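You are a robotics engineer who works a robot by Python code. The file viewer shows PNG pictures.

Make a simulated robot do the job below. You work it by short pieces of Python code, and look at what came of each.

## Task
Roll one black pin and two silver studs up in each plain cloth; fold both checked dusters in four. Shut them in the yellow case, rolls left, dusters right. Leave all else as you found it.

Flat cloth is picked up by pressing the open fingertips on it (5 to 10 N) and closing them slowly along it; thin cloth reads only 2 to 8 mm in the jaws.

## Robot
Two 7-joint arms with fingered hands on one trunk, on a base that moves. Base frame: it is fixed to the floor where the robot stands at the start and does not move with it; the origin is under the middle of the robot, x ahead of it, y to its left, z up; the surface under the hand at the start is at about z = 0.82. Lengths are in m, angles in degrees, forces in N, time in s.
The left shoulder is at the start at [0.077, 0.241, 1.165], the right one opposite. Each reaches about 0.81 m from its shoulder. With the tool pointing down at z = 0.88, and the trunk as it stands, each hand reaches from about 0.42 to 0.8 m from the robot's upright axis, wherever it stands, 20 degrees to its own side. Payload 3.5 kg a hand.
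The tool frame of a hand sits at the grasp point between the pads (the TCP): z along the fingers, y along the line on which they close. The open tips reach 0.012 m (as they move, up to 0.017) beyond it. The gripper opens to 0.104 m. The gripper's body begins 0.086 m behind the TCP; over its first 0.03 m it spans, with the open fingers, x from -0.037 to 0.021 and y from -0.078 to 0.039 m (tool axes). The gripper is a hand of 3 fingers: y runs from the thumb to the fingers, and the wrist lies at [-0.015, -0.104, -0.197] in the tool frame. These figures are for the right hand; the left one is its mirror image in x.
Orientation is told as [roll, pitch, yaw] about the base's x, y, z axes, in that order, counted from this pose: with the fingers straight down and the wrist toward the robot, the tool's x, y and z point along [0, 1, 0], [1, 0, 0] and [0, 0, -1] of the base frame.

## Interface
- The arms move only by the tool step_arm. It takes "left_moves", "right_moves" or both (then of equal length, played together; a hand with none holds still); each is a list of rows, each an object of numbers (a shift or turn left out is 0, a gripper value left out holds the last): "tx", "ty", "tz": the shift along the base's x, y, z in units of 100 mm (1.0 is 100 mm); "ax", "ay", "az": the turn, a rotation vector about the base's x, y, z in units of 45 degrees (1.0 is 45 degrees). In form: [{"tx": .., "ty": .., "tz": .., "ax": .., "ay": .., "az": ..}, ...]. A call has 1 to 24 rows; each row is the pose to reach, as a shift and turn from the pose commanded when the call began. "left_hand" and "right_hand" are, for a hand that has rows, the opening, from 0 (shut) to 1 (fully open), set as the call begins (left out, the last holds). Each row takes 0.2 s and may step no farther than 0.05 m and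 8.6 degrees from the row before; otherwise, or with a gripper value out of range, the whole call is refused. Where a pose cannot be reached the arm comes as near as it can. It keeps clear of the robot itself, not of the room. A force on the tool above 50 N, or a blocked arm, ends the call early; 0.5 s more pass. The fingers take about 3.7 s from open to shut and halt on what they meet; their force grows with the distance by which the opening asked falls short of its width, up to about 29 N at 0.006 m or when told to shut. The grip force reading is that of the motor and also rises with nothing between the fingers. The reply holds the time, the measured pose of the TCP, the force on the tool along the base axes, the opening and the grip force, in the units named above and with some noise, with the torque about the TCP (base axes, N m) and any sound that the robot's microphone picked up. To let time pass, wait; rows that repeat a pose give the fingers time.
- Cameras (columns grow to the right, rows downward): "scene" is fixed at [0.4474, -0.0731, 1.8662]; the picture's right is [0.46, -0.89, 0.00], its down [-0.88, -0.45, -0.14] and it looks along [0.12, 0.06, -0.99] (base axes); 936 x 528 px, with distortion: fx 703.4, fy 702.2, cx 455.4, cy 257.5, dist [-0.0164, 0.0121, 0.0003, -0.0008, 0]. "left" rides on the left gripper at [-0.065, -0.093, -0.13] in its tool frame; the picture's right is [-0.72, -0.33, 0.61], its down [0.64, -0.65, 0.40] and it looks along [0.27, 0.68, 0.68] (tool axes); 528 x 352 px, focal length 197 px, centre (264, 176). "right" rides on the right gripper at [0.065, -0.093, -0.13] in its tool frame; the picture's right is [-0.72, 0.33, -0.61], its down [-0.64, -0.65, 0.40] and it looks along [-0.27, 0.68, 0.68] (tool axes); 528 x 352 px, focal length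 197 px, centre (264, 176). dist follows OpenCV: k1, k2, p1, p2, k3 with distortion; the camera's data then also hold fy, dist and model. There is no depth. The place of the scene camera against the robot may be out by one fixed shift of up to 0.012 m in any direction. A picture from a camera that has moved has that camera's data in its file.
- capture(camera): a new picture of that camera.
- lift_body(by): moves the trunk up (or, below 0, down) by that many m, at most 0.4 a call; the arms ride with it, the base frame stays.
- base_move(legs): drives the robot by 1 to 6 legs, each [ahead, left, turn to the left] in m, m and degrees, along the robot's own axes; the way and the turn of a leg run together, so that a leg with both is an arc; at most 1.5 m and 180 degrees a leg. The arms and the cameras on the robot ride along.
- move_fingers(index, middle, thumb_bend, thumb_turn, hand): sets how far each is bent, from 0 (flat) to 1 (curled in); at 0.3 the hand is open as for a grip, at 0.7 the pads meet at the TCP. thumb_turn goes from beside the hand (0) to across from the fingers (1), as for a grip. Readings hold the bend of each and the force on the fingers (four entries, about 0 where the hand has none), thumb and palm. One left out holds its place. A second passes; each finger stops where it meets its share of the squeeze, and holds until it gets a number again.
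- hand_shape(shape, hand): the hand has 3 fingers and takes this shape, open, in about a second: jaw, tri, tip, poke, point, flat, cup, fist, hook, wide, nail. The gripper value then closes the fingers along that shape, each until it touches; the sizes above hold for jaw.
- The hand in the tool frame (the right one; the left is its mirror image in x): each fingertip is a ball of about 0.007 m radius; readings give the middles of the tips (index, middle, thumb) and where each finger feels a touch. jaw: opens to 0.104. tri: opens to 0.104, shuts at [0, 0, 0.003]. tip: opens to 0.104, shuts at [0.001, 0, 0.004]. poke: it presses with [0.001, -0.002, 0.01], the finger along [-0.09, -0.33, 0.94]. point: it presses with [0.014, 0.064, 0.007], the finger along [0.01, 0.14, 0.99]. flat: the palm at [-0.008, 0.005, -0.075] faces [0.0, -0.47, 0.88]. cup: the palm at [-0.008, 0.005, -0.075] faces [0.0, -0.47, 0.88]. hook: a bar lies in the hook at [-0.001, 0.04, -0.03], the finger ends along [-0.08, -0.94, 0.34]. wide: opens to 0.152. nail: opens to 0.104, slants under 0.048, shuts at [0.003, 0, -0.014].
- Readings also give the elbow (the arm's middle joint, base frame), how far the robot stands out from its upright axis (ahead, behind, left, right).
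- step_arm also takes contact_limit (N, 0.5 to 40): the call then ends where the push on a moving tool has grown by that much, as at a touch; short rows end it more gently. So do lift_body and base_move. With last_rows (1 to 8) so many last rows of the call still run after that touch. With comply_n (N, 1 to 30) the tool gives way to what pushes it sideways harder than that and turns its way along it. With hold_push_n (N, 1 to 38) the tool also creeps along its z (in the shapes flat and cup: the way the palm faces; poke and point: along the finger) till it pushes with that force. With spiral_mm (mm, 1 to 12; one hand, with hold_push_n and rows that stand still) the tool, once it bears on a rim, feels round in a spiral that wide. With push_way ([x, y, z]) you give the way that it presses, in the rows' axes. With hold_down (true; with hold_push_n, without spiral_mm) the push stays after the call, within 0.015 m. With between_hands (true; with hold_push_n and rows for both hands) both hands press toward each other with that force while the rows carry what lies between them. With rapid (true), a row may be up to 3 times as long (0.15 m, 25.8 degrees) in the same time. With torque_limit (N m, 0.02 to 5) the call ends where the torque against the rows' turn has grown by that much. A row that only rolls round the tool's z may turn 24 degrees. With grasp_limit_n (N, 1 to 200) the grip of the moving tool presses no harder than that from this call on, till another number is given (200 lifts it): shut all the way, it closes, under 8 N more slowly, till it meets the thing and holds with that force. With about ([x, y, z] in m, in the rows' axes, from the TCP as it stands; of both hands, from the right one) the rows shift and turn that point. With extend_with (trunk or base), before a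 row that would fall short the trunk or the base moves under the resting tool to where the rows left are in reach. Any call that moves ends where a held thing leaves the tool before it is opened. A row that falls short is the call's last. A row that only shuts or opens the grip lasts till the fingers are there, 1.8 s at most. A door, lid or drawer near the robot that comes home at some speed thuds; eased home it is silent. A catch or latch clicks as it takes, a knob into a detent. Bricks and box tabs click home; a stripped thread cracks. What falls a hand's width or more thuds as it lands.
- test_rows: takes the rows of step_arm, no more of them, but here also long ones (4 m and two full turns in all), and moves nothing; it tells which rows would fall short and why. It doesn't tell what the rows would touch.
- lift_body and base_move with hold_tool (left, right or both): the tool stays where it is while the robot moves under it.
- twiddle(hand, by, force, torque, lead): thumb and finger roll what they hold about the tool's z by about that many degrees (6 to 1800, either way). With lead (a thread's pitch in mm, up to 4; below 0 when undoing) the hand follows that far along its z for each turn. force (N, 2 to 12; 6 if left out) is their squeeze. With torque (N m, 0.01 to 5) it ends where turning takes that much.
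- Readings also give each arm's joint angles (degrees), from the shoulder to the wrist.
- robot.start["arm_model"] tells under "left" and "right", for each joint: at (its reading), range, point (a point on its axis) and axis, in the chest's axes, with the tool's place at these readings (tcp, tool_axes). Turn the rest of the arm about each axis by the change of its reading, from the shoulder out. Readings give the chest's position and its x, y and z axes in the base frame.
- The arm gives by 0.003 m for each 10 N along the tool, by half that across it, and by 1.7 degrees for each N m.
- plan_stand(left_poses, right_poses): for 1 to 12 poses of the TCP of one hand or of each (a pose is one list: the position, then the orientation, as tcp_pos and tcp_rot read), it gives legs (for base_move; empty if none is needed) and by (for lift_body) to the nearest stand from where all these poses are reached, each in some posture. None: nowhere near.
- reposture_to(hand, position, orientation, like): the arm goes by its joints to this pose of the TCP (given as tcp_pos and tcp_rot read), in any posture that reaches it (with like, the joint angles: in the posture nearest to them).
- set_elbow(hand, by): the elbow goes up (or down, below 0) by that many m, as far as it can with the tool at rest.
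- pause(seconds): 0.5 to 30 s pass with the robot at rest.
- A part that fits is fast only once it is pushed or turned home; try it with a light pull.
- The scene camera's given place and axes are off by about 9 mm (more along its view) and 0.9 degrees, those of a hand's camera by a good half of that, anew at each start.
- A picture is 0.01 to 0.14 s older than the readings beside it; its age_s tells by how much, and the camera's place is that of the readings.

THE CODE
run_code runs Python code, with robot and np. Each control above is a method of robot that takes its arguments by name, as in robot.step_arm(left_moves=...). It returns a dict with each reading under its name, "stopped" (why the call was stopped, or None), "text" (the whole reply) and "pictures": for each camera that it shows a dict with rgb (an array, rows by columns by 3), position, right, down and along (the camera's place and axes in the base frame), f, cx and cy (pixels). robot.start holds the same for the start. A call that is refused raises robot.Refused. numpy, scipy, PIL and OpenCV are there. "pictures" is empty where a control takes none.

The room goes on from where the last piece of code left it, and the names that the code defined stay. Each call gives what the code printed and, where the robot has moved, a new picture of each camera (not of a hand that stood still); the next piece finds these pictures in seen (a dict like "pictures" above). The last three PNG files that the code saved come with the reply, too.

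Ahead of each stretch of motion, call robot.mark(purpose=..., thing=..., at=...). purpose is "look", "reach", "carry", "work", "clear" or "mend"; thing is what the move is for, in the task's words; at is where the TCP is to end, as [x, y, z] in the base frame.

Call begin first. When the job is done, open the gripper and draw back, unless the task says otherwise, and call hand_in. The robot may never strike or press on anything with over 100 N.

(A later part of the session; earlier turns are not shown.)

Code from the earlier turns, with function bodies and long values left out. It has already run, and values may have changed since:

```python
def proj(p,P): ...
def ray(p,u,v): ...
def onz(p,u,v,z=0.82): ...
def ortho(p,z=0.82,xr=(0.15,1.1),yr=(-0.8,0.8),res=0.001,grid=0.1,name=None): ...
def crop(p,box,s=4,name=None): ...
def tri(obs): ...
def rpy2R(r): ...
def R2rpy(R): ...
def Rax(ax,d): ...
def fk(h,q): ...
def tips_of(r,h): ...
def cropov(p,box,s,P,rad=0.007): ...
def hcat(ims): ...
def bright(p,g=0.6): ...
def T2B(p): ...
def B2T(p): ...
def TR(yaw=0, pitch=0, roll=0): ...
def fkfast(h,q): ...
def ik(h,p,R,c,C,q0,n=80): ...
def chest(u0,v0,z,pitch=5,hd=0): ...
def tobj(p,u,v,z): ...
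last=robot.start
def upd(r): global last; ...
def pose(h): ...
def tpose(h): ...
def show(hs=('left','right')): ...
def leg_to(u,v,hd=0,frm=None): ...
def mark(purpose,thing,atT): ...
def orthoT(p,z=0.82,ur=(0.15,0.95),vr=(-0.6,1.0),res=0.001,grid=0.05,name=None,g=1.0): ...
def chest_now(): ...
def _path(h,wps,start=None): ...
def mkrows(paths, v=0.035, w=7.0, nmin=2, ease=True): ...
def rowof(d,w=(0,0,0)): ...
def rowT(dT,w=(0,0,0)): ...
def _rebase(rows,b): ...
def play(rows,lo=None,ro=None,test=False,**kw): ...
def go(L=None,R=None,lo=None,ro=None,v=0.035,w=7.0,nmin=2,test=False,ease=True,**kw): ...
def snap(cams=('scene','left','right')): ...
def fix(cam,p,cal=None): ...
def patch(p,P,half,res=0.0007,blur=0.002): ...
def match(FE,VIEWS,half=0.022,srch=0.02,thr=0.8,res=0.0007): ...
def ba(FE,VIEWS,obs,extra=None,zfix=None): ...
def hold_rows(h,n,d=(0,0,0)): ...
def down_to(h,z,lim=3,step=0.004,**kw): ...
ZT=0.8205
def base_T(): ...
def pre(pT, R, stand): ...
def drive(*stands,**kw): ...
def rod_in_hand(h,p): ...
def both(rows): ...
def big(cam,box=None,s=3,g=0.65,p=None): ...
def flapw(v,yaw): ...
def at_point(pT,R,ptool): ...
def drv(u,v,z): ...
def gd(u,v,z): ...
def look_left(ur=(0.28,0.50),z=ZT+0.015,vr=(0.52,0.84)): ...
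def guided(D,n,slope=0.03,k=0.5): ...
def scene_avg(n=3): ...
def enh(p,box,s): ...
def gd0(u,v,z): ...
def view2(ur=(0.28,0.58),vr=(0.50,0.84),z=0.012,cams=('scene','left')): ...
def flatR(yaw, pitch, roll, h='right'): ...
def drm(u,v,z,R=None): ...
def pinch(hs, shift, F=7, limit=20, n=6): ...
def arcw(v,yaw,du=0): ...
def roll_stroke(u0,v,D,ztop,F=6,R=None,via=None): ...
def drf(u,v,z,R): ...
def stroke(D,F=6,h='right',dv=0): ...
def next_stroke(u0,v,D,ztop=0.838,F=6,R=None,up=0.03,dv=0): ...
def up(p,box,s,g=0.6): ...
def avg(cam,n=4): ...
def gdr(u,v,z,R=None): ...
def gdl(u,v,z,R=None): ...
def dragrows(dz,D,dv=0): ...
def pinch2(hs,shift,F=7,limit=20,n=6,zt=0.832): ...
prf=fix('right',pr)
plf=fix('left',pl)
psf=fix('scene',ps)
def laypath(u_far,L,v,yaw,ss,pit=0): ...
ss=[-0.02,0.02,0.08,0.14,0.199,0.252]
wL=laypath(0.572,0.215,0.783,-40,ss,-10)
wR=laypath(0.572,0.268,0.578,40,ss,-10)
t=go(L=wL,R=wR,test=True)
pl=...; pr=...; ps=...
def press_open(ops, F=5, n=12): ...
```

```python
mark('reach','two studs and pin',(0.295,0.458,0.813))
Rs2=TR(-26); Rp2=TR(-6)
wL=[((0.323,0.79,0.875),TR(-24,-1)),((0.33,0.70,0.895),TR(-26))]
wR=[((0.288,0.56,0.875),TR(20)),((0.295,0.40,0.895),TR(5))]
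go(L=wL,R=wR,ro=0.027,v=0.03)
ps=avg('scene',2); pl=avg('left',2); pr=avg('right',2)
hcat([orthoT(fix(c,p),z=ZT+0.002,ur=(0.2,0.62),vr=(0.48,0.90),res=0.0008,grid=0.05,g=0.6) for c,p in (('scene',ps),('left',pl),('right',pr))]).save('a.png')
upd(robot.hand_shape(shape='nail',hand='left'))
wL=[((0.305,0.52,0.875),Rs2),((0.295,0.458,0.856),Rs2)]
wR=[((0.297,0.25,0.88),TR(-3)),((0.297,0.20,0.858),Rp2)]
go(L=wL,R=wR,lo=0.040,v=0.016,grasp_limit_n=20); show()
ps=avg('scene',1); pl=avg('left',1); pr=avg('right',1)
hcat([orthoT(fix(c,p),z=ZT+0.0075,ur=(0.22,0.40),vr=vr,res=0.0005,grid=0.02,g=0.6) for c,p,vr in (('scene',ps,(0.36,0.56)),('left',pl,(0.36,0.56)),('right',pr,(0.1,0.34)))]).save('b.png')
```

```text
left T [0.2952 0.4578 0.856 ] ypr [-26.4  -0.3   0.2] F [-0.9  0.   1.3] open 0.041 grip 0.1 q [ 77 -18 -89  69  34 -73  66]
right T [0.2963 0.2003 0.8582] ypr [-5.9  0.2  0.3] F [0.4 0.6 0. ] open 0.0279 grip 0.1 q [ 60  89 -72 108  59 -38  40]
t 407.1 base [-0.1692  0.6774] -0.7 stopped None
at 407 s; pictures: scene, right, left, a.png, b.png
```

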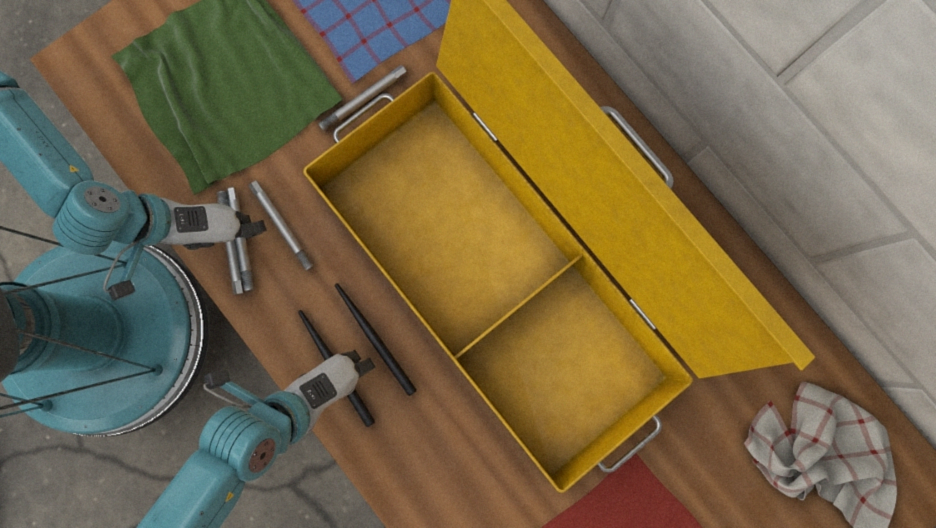

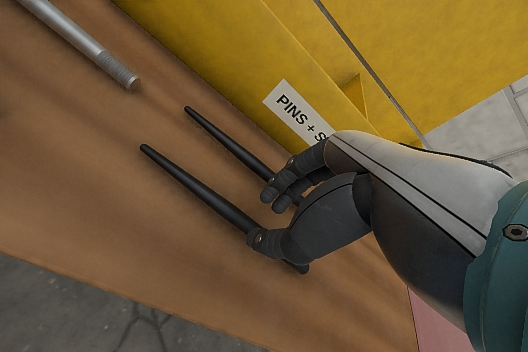

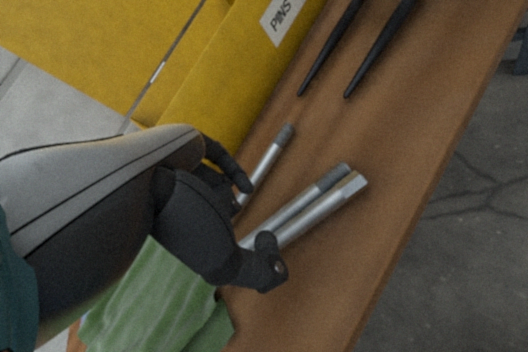

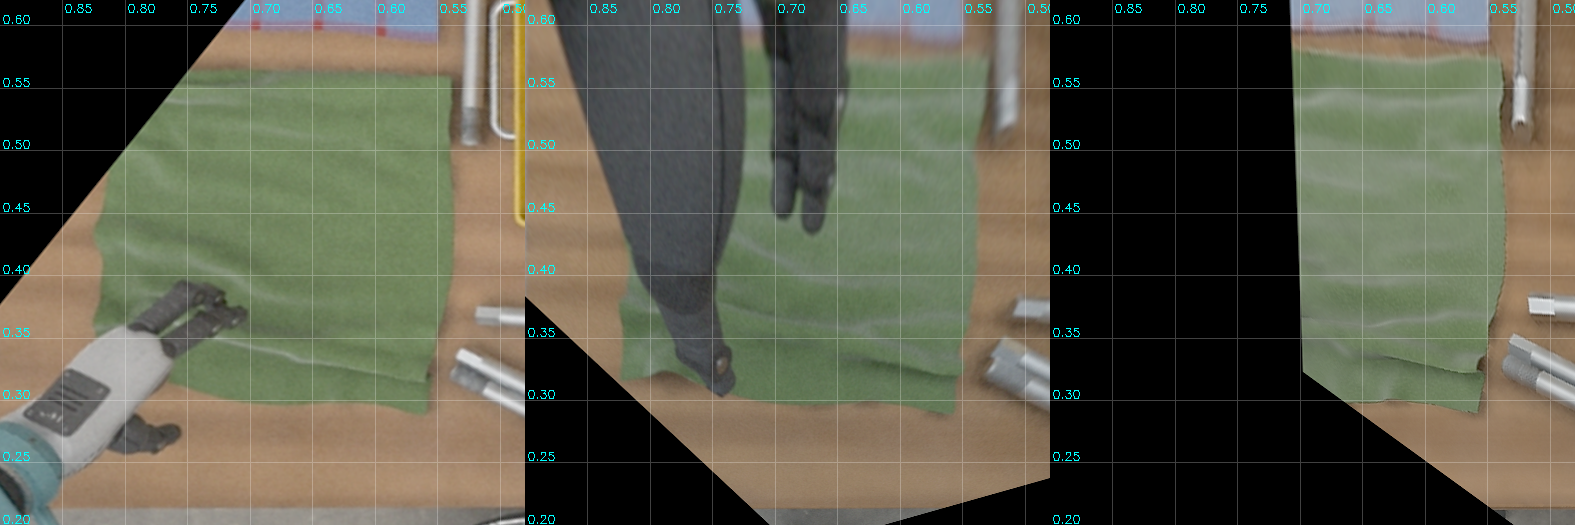

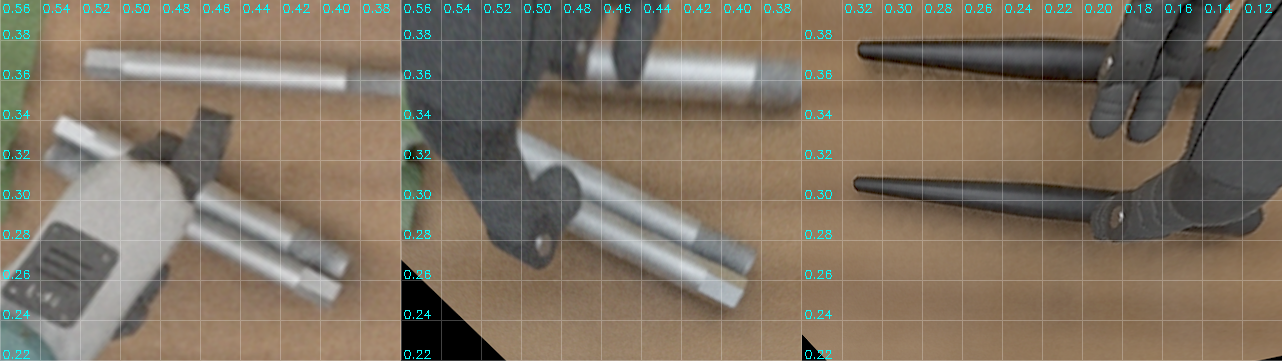

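```python
go(L=[((0.295,0.460,0.817),Rs2)],R=[((0.297,0.20,0.8355),Rp2)],v=0.011)
play(both([rowT((0,0,-d)) for d in (0.002,0.0035,0.0035,0.0035)]),hold_push_n=3.5); show()
for k in range(3):
    r=play(both([rowT((0,0,0))]*4),lo=0,ro=0,hold_push_n=3.5,grasp_limit_n=20)
    if not r['stopped'] and last['left_grip_force']>17: break
show()
mark('carry','two studs',(0.462,0.68,0.815))
def lift_until(h,z):
    for k in range(3):
        p=tpose(h)[0]
        if p[2]>z-0.002: break
        go(**{('L' if h=='left' else 'R'):[((p[0],p[1],z),None)]},v=0.007)
pL,_=tpose('left'); pR,_=tpose('right')
go(L=[((pL[0],pL[1],0.845),None)],R=[((pR[0],pR[1],0.865),None)],v=0.007); show()
```

```text
left T [0.2946 0.4606 0.8135] ypr [-25.9   0.2  -0.3] F [-0.3 -0.8  1.8] open 0.041 grip 0.0 q [ 74 -19 -92  64  32 -68  67]
right T [0.2976 0.1997 0.8326] ypr [-6.4 -0.1 -0.4] F [-0.   0.1  5.1] open 0.0243 grip 0.1 q [ 58  87 -74 106  53 -36  45]
t 410.0 base [-0.1692  0.6774] -0.7 stopped None
left T [0.2947 0.4599 0.8136] ypr [-26.    0.2  -0.3] F [-0.9  1.1  2.9] open 0.0247 grip 20.2 q [ 74 -19 -92  64  32 -68  67]
right T [0.2972 0.2    0.8321] ypr [-6.4 -0.1 -0.5] F [-0.5 -0.   3.7] open 0.0076 grip 19.8 q [ 58  87 -74 106  53 -36  45]
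t 415.8 base [-0.1692  0.6774] -0.7 stopped None
left T [0.2955 0.4598 0.8428] ypr [-25.9   0.3  -0.3] F [-0.6  0.3 -3.3] open 0.0239 grip 20.4 q [ 76 -18 -90  68  34 -72  66]
right T [0.2977 0.199  0.863 ] ypr [-6.4  0.  -0.5] F [ 0.5  0.4 -2.9] open 0.0073 grip 19.7 q [ 60  89 -71 108  58 -40  41]
t 418.0 base [-0.1692  0.6774] -0.7 stopped None
at 418 s; pictures: scene, right, left
```

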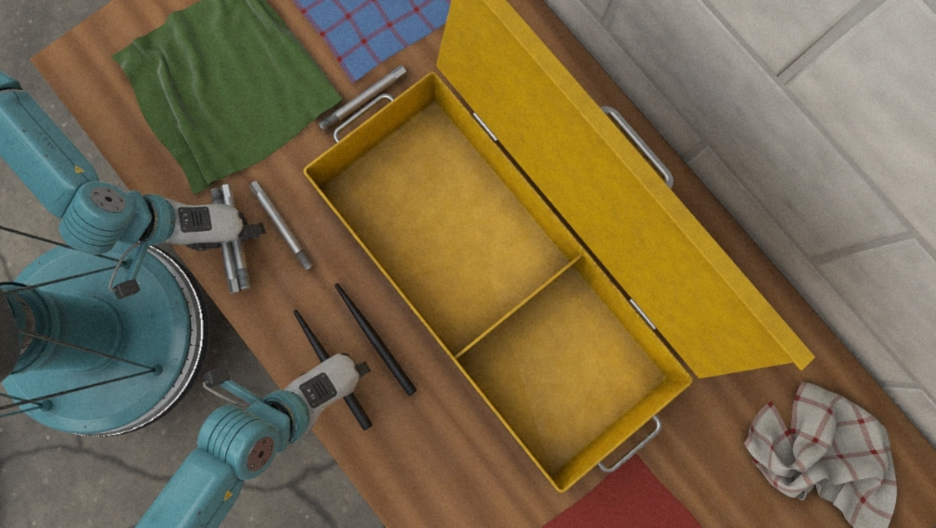

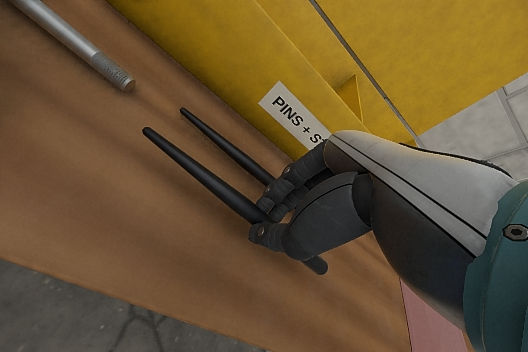

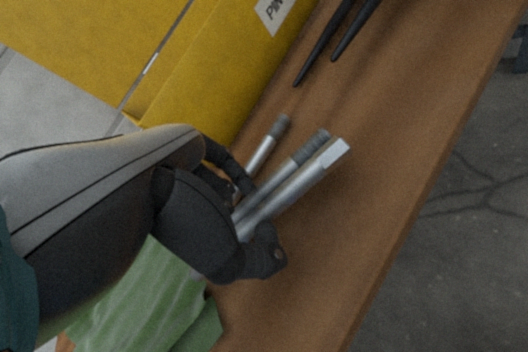

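```python
Rc=TR(-2)
wL=[((0.325,0.565,0.858),TR(-20)),((0.43,0.665,0.856),TR(-6)),((0.462,0.678,0.836),Rc),((0.462,0.678,0.820),Rc)]
wR=[((0.30,0.28,0.878),TR(-4)),((0.32,0.38,0.885),TR(0)),((0.33,0.42,0.885),TR(0)),((0.332,0.425,0.885),TR(0))]
t=go(L=wL,R=wR,test=True)
if 'every row is in reach' in t:
    go(L=wL,R=wR,v=0.022); show()
    play({'left':[rowT((0,0,-d)) for d in (0.002,0.004,0.0052,0.0052)]}); show(['left'])
    view2(ur=(0.36,0.60),vr=(0.50,0.88),z=0.008,cams=('scene','left'))
```

```text
11 rows: every row is in reach
left fingertips at the last pose, as now bent (base frame): [[0.711, 0.425, 0.835], [0.697, 0.444, 0.881], [0.675, 0.442, 0.837]]
right fingertips at the last pose, as now bent (base frame): [[0.485, 0.259, 0.881], [0.479, 0.243, 0.881], [0.459, 0.263, 0.882]]
left T [0.4619 0.6786 0.8198] ypr [-2.1 -0.4  0.2] F [-0.3 -0.5 -3.9] open 0.024 grip 20.3 q [ 77   6 -84  65  35 -66  66]
right T [0.332  0.4256 0.8853] ypr [-0.1 -0.1  0.1] F [-0.3  0.2 -2.8] open 0.0073 grip 19.7 q [ 67  60 -69 122  40 -73  63]
t 424.3 base [-0.1692  0.6774] -0.7 stopped None
left T [0.462  0.6781 0.8154] ypr [-2.1 -0.4  0.2] F [ 0.1  0.2 -2. ] open 0.024 grip 20.4 q [ 77   6 -84  64  34 -65  66]
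t 425.7 base [-0.1692  0.6774] -0.7 stopped None
at 428 s; pictures: scene, right, left, c.png
```

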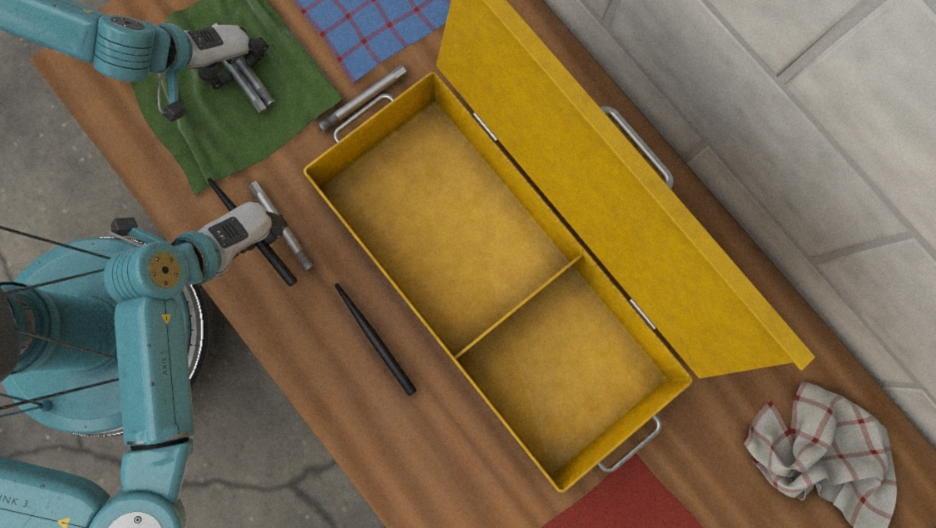

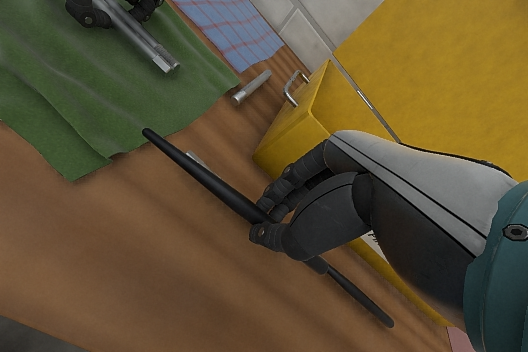

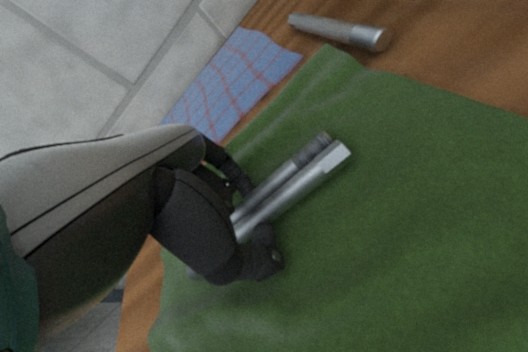

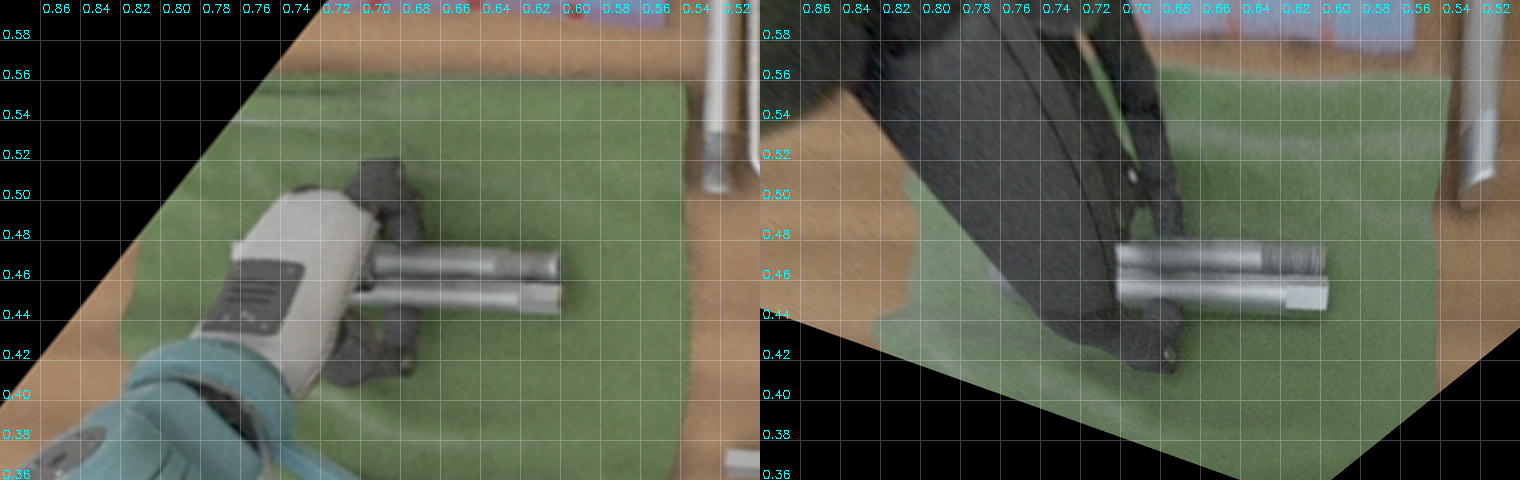

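```python
play({'left':[rowT((0,0,-0.0008))]*2})
mark('clear','two studs',(0.48,0.85,0.90))
play({'left':[rowT((0,0,0))]*3+[rowT((0,0,0.0005))]},lo=0.035)
play({'left':[rowT((0,0,d)) for d in (0.003,0.010,0.022,0.034)]})
mark('carry','black pin',(0.462,0.665,0.848))
wL=[((0.465,0.76,0.885),TR(-8)),((0.47,0.865,0.895),TR(-14)),((0.47,0.88,0.895),TR(-15))]
wR=[((0.36,0.53,0.89),TR(0)),((0.45,0.655,0.88),Rc),((0.4615,0.665,0.860),Rc)]
go(L=wL,R=wR,v=0.022); show()
pl=avg('left',2); pr=avg('right',2)
view2(ur=(0.40,0.54),vr=(0.54,0.82),z=0.008,cams=('scene','right'))
hcat([up(pl,(250,0,528,250),3),up(pr,(60,80,340,330),3)]).save('a.png')
```

```text
left T [0.4701 0.8802 0.8955] ypr [-14.6   0.   -0.1] F [ 0.5 -0.7  0.8] open 0.0359 grip 0.0 q [ 82  40 -77  84  57 -58  34]
right T [0.4616 0.6654 0.86  ] ypr [-1.6  0.  -0.1] F [ 0.3  0.  -2.2] open 0.0072 grip 20.0 q [ 77   6 -75  69  32 -75  64]
t 436.9 base [-0.1692  0.6774] -0.7 stopped None
at 437 s; pictures: scene, right, left, c.png, a.png
```

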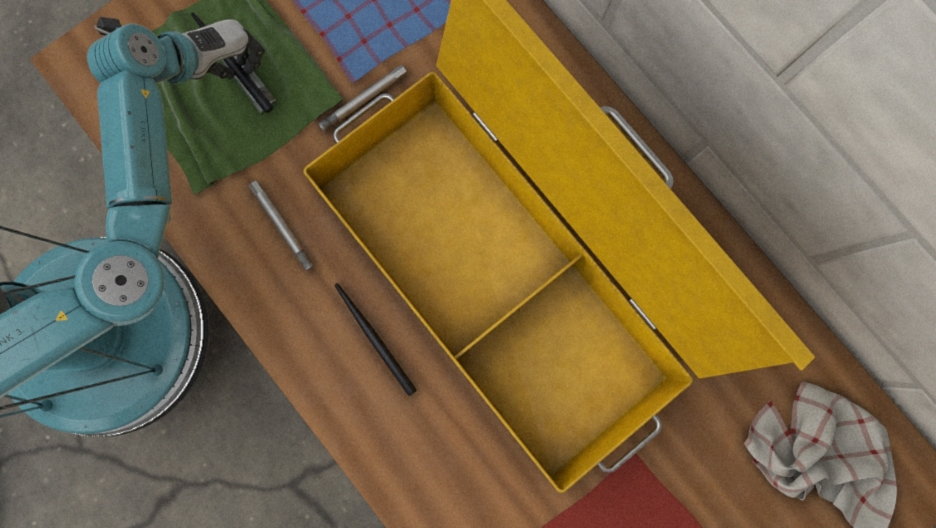

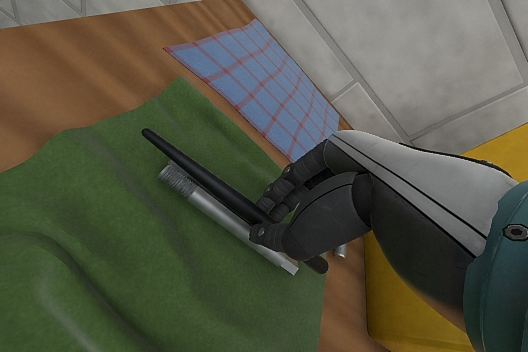

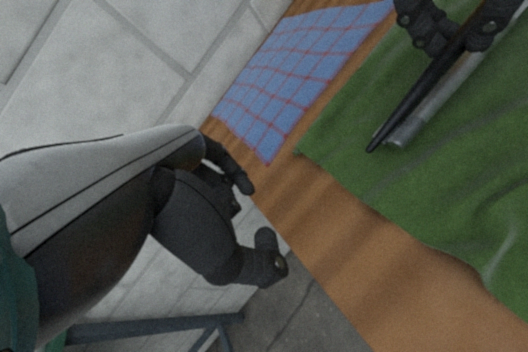

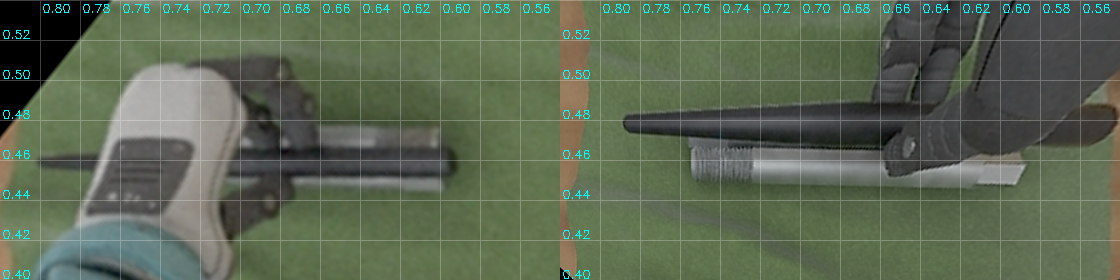

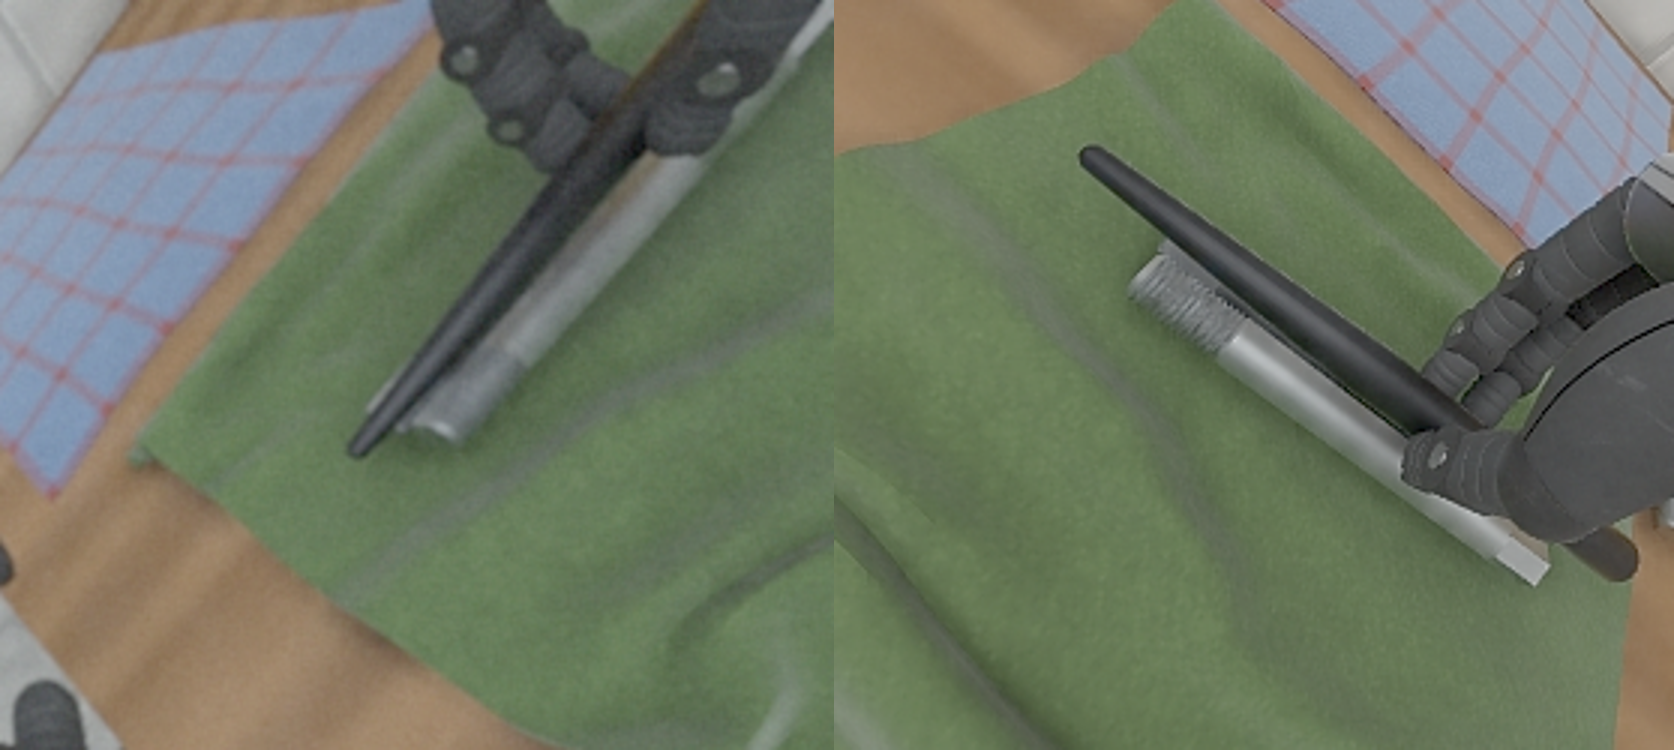

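```python
prf=fix('right',pr); plf=fix('left',pl); ps=avg('scene',2); psf=fix('scene',ps)
P_,e=tri([(plf,368.3,150),(prf,144.7,131.7)]); print('tip',B2T(P_).round(4),e)
print('butt',B2T(onz(prf,321,266,P_[2])).round(4), B2T(onz(psf,264.5,108,P_[2])).round(4))
print('tip scene',B2T(onz(psf,194,14,P_[2])).round(4))
P2,e=tri([(plf,250+435/3,432/3),(prf,60+(1146-834)/3,80+276/3)]); print('near stud left end',B2T(P2).round(4),e)
print(B2T(tips_of(last,'right')))
```

```text
tip [0.4606 0.7784 0.8535] [array([-0.4, -0.4]), array([-0.5,  0.4])]
butt [0.4606 0.5813 0.8535] [0.4545 0.589  0.8535]
tip scene [0.46   0.7805 0.8535]
near stud left end [0.4585 0.7526 0.8259] [array([-0.5, -0.3]), array([-0.5,  0.4])]
[[0.4699 0.6708 0.8558]
 [0.4706 0.6542 0.8559]
 [0.4454 0.6652 0.8572]]
at 437 s; pictures: none, as the robot has not moved
```

```python
go(R=[((0.466,0.665,0.852),Rc)],v=0.005)
p,_=tpose('right'); down_to('right',0.8455,lim=3,step=0.0015); show(['right'])
pl=avg('left',1); pr=avg('right',1)
hcat([up(pl,(250,0,528,250),3),up(pr,(60,80,340,330),3)]).save('a.png')
```

```text
STOPPED: stopped in row 5 (right hand): the force on the tool changed by as much as was asked; the commanded pose now lies on the row's line, as far along as the tool got
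right T [0.4663 0.6641 0.8485] ypr [-2.2  0.   0. ] F [ 0.3  0.  -2.1] open 0.0074 grip 20.0 q [ 76   6 -76  66  31 -73  64]
t 439.9 base [-0.1692  0.6774] -0.7 stopped stopped in row 5 (right hand): the force on the tool changed by as much as was asked; the commanded pose now lies on the row's line, as far along as the tool got
at 440 s; pictures: scene, right, a.png
```

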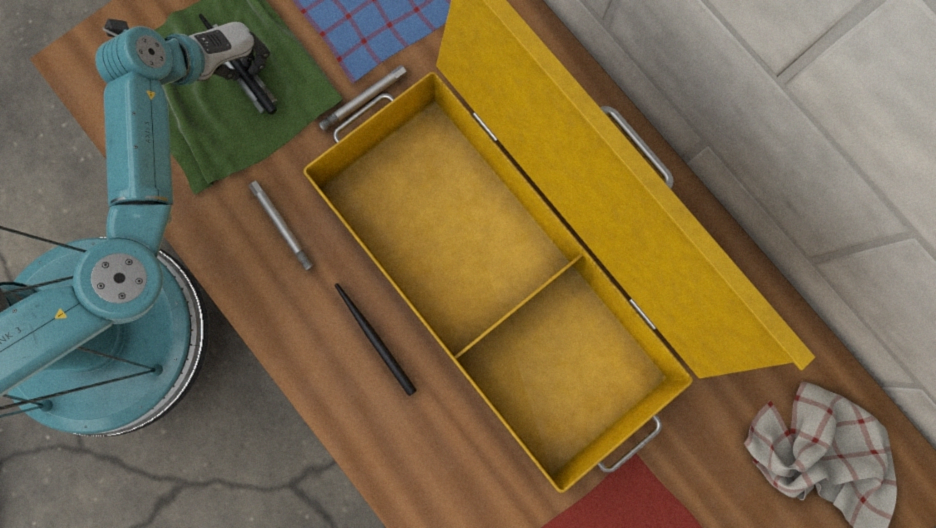

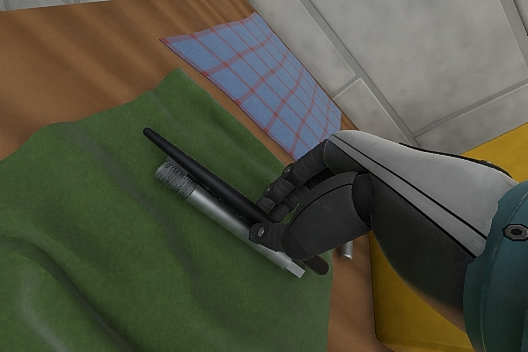

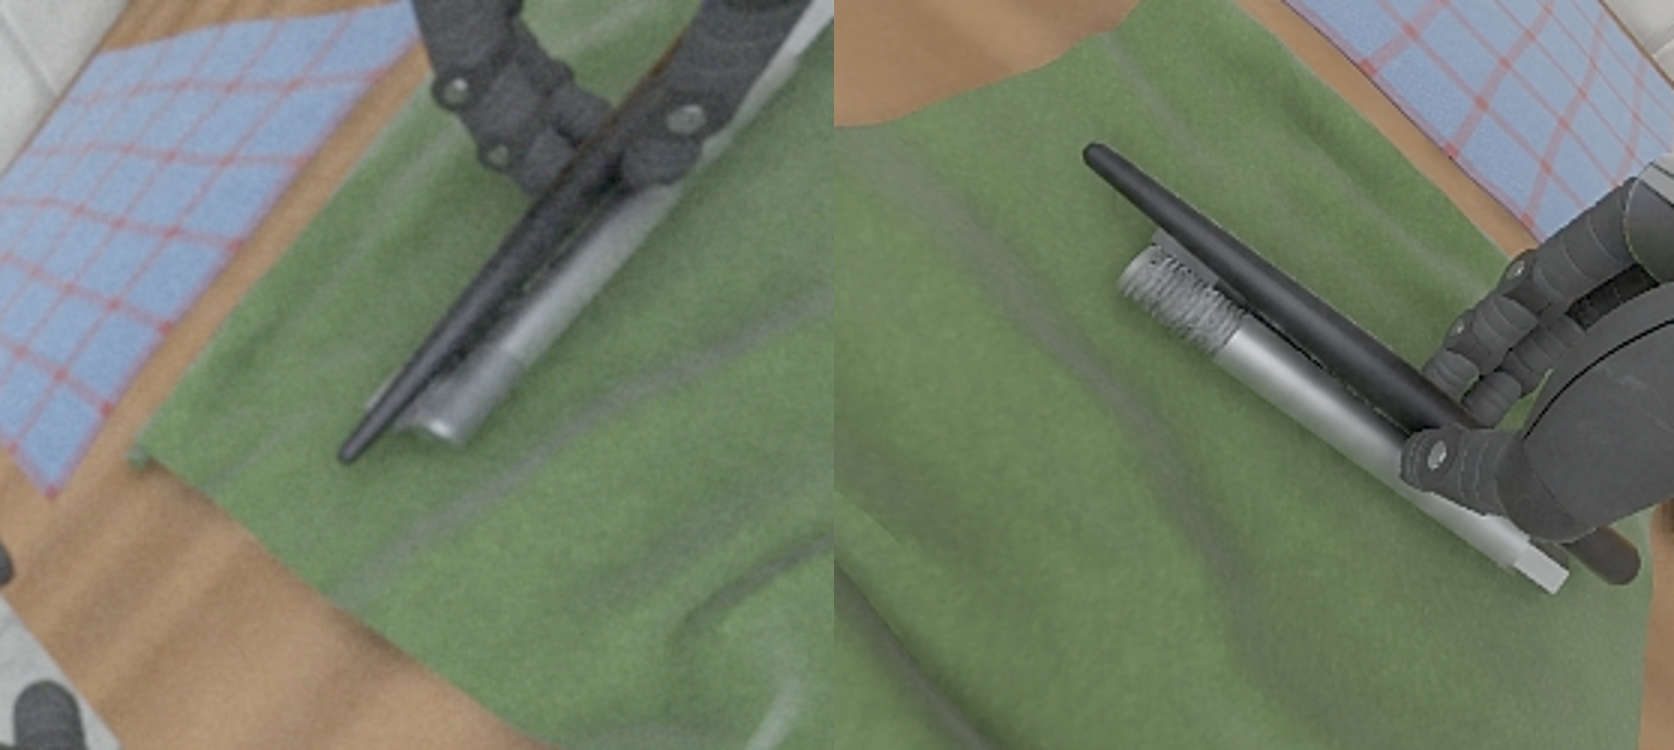

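```python
play({'right':[rowT((0,0,-0.0008)),rowT((0,0,-0.0014)),rowT((0,0,-0.0014))]}); show(['right'])
mark('clear','black pin',(0.50,0.58,0.885))
play(hold_rows('right',4),ro=0.021); show(['right'])
play({'right':[rowT((0,0,d)) for d in (0.003,0.010,0.020,0.028)]})
pl=avg('left',1); pr=avg('right',1)
hcat([up(pl,(250,0,528,250),3),up(pr,(60,80,340,330),3)]).save('a.png')
```

```text
right T [0.4661 0.6644 0.8482] ypr [-2.2 -0.1  0. ] F [ 0.4 -0.2  0.9] open 0.0075 grip 19.2 q [ 76   6 -76  66  31 -73  64]
t 440.6 base [-0.1692  0.6774] -0.7 stopped None
right T [0.4657 0.6647 0.8486] ypr [-2.1  0.   0. ] F [-0.9 -0.3  3.2] open 0.0212 grip 0.0 q [ 76   6 -76  66  31 -73  64]
t 442.9 base [-0.1692  0.6774] -0.7 stopped None
at 444 s; pictures: scene, right, a.png
```

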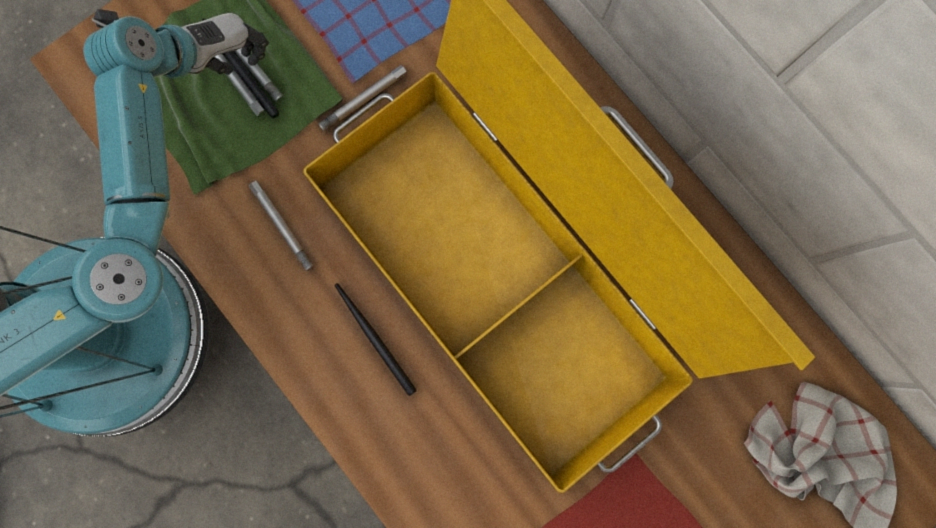

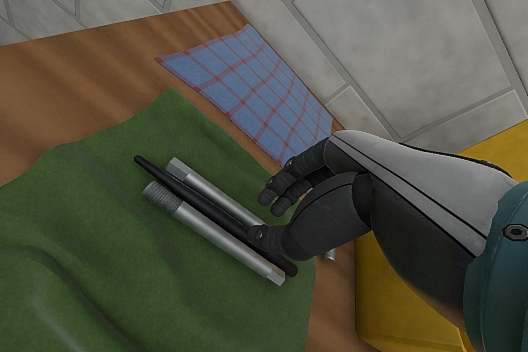

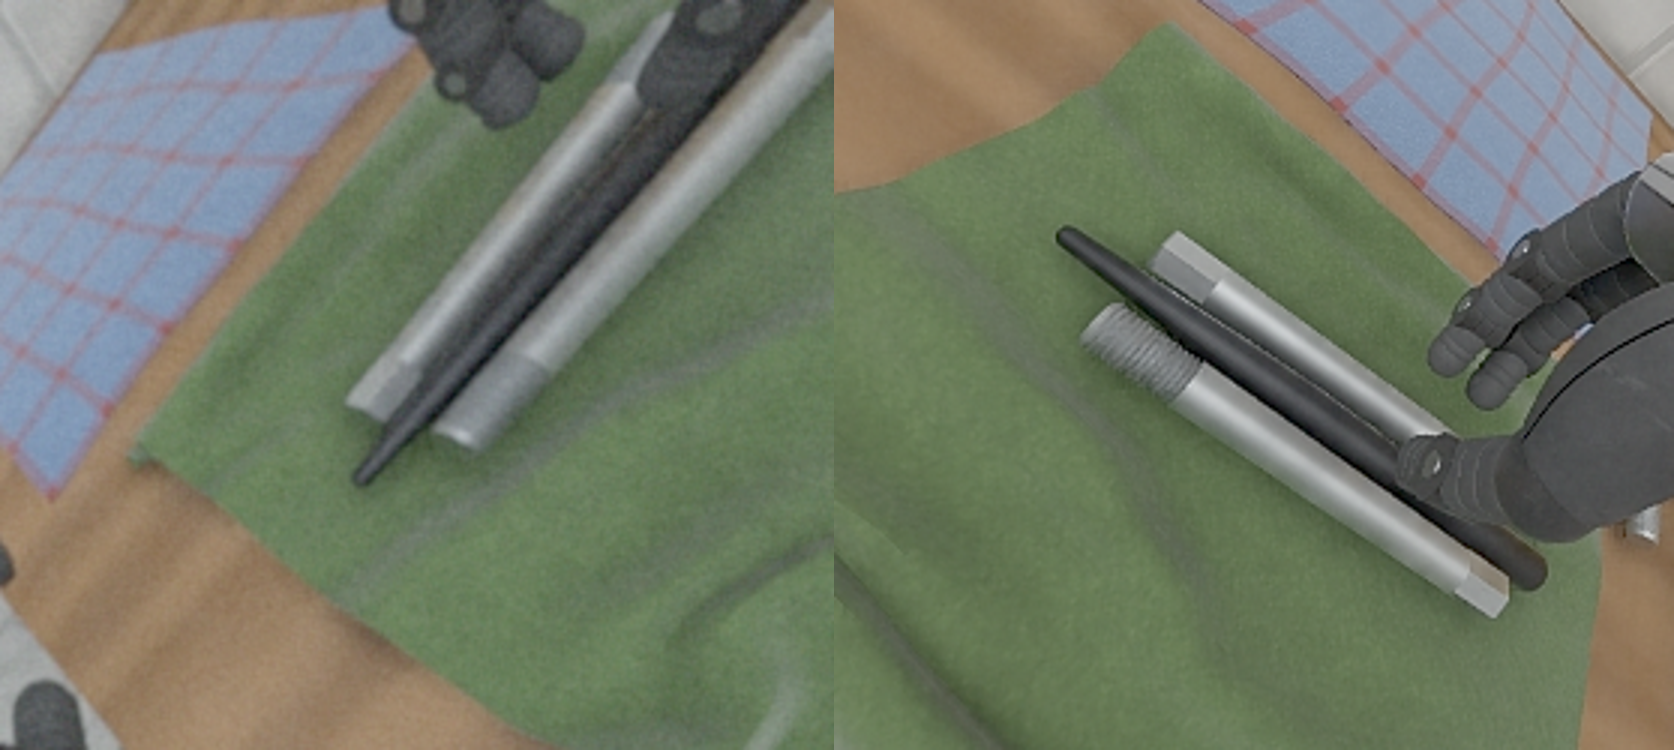

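```python
mark('reach','green cloth',(0.528,0.57,0.833))
upd(robot.hand_shape(shape='jaw',hand='left'))
RL_=TR(-5,0); RR_=TR(5,0)
wL=[((0.50,0.82,0.885),TR(-9)),((0.525,0.785,0.866),RL_)]
wR=[((0.495,0.60,0.882),TR(2)),((0.525,0.570,0.866),RR_)]
go(L=wL,R=wR,lo=0.033,ro=0.033,v=0.012); show()
view2(ur=(0.42,0.62),vr=(0.50,0.86),z=0.002,cams=('left','right'))
```

```text
left T [0.5252 0.7849 0.8659] ypr [-5.2  0.  -0.3] F [-0.8  0.3  1.5] open 0.0334 grip 0.1 q [ 82  16 -78  58  48 -58  44]
right T [0.5256 0.5698 0.866 ] ypr [ 4.9 -0.1  0.4] F [-0.1  0.6 -0.3] open 0.0315 grip 0.1 q [ 78  14 -69  57  42 -61  40]
t 448.3 base [-0.1692  0.6774] -0.7 stopped None
at 448 s; pictures: scene, right, left, c.png
```

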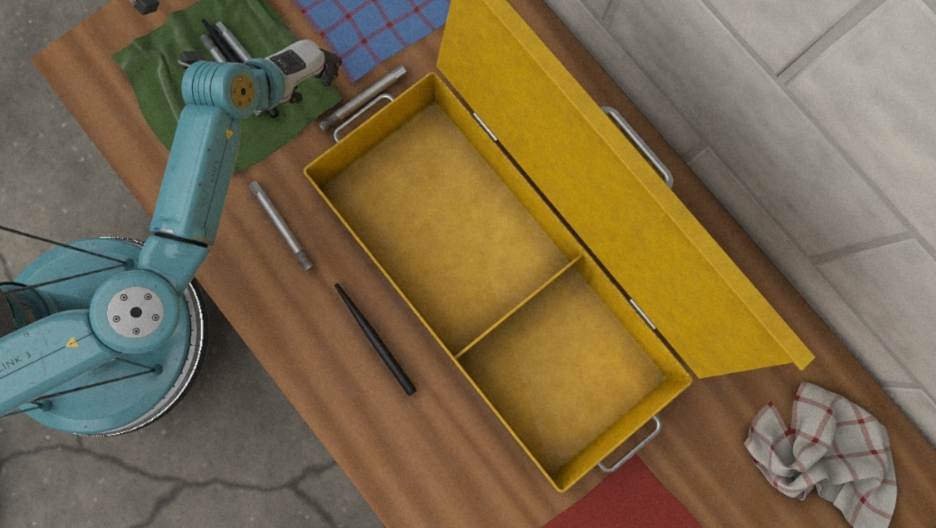

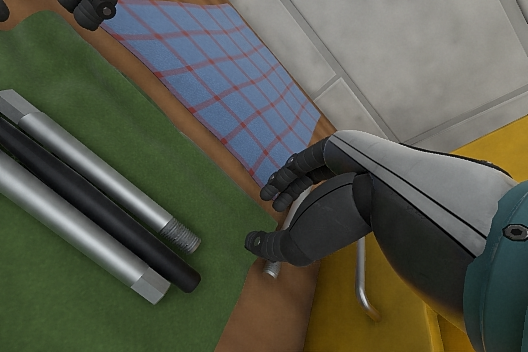

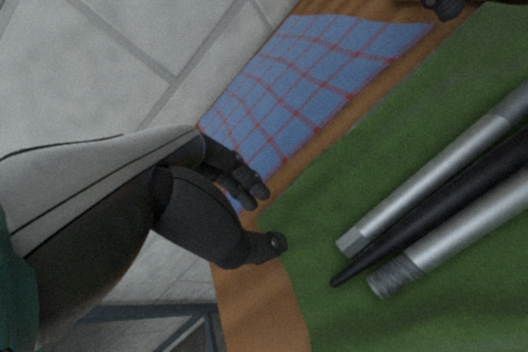

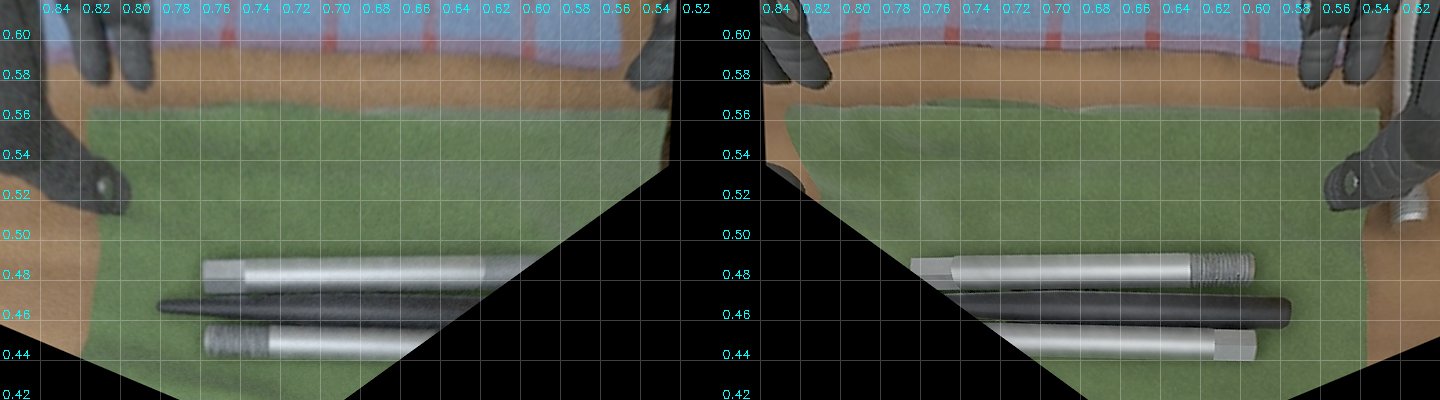

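```python
go(L=[((0.527,0.787,0.840),RL_)],R=[((0.527,0.567,0.840),RR_)],lo=0.034,ro=0.034,v=0.009)
pinch2(('left','right'),{'left':(-0.013,0,0),'right':(-0.013,0,0)},F=7.5)
mark('work','green cloth',(0.445,0.567,0.85))
pL,_=tpose('left'); pR,_=tpose('right')
go(L=[(pL+(-0.012,0,0.027),None)],R=[(pR+(-0.012,0,0.027),None)],v=0.008)
show()
```

```text
left T [0.5268 0.7868 0.8323] ypr [-4.8 -0.3  0.5] F [-0.6  0.7  7.9] open 0.0348 grip 0.0 q [ 79  14 -78  53  45 -54  43]
right T [0.5274 0.5679 0.8328] ypr [ 5.4 -0.7 -0.4] F [-0.4  0.2  7.3] open 0.0337 grip 0.0 q [ 76  12 -72  53  41 -56  40]
t 451.5 base [-0.1692  0.6774] -0.7 stopped None
left T [0.5137 0.7863 0.8328] ypr [-4.8 -0.2  0.4] F [-1.4 -0.5  7.3] open 0.0 grip 20.3 q [ 78  16 -79  60  44 -57  47]
right T [0.5147 0.5683 0.8333] ypr [ 5.4 -0.5 -0.4] F [1.2 0.1 7.7] open 0.0 grip 19.7 q [ 75  15 -72  59  40 -58  42]
t 453.8 base [-0.1693  0.6774] -0.7 stopped None
left T [0.502  0.787  0.8553] ypr [-4.7  0.   0.4] F [-0.4 -3.   0.5] open 0.0 grip 19.5 q [ 79  20 -78  68  43 -62  49]
right T [0.5022 0.5671 0.8549] ypr [ 5.3 -0.1 -0.4] F [ 0.1  1.2 -0.6] open 0.0 grip 20.2 q [ 76  18 -71  67  40 -63  45]
t 455.9 base [-0.1692  0.6774] -0.7 stopped None
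at 456 s; pictures: scene, right, left
```

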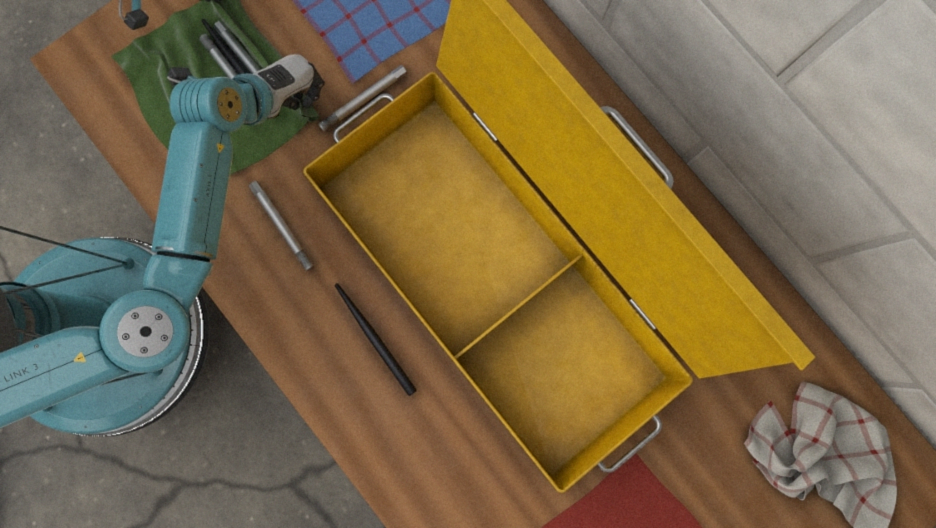

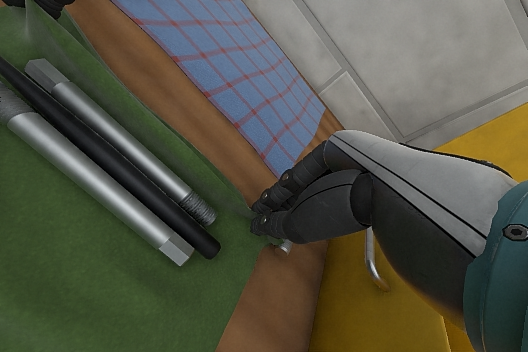

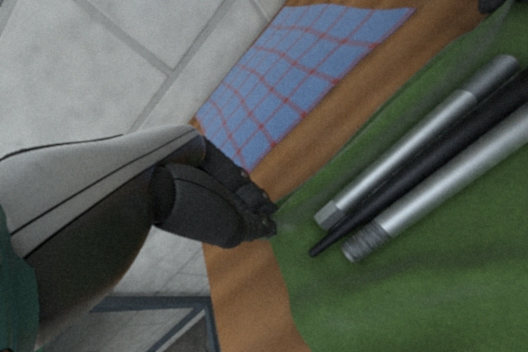

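```python
us=[(0.485,0.859),(0.46,0.857),(0.435,0.854),(0.421,0.851)]
go(L=[((u,0.785,z),None) for u,z in us],R=[((u,0.569,z),None) for u,z in us],v=0.008)
show()
view2(ur=(0.30,0.54),vr=(0.50,0.86),z=0.012,cams=('scene','right'))
```

```text
left T [0.4211 0.7852 0.851 ] ypr [-4.7  0.   0.4] F [ 1.  -1.1  1.9] open 0.0 grip 19.7 q [ 75  30 -79  93  37 -71  63]
right T [0.4208 0.5687 0.8514] ypr [ 5.3 -0.1 -0.4] F [ 0.7  0.7 -0.4] open 0.0 grip 20.1 q [ 70  28 -72  93  34 -73  58]
t 458.8 base [-0.1692  0.6774] -0.7 stopped None
at 459 s; pictures: scene, right, left, c.png
```

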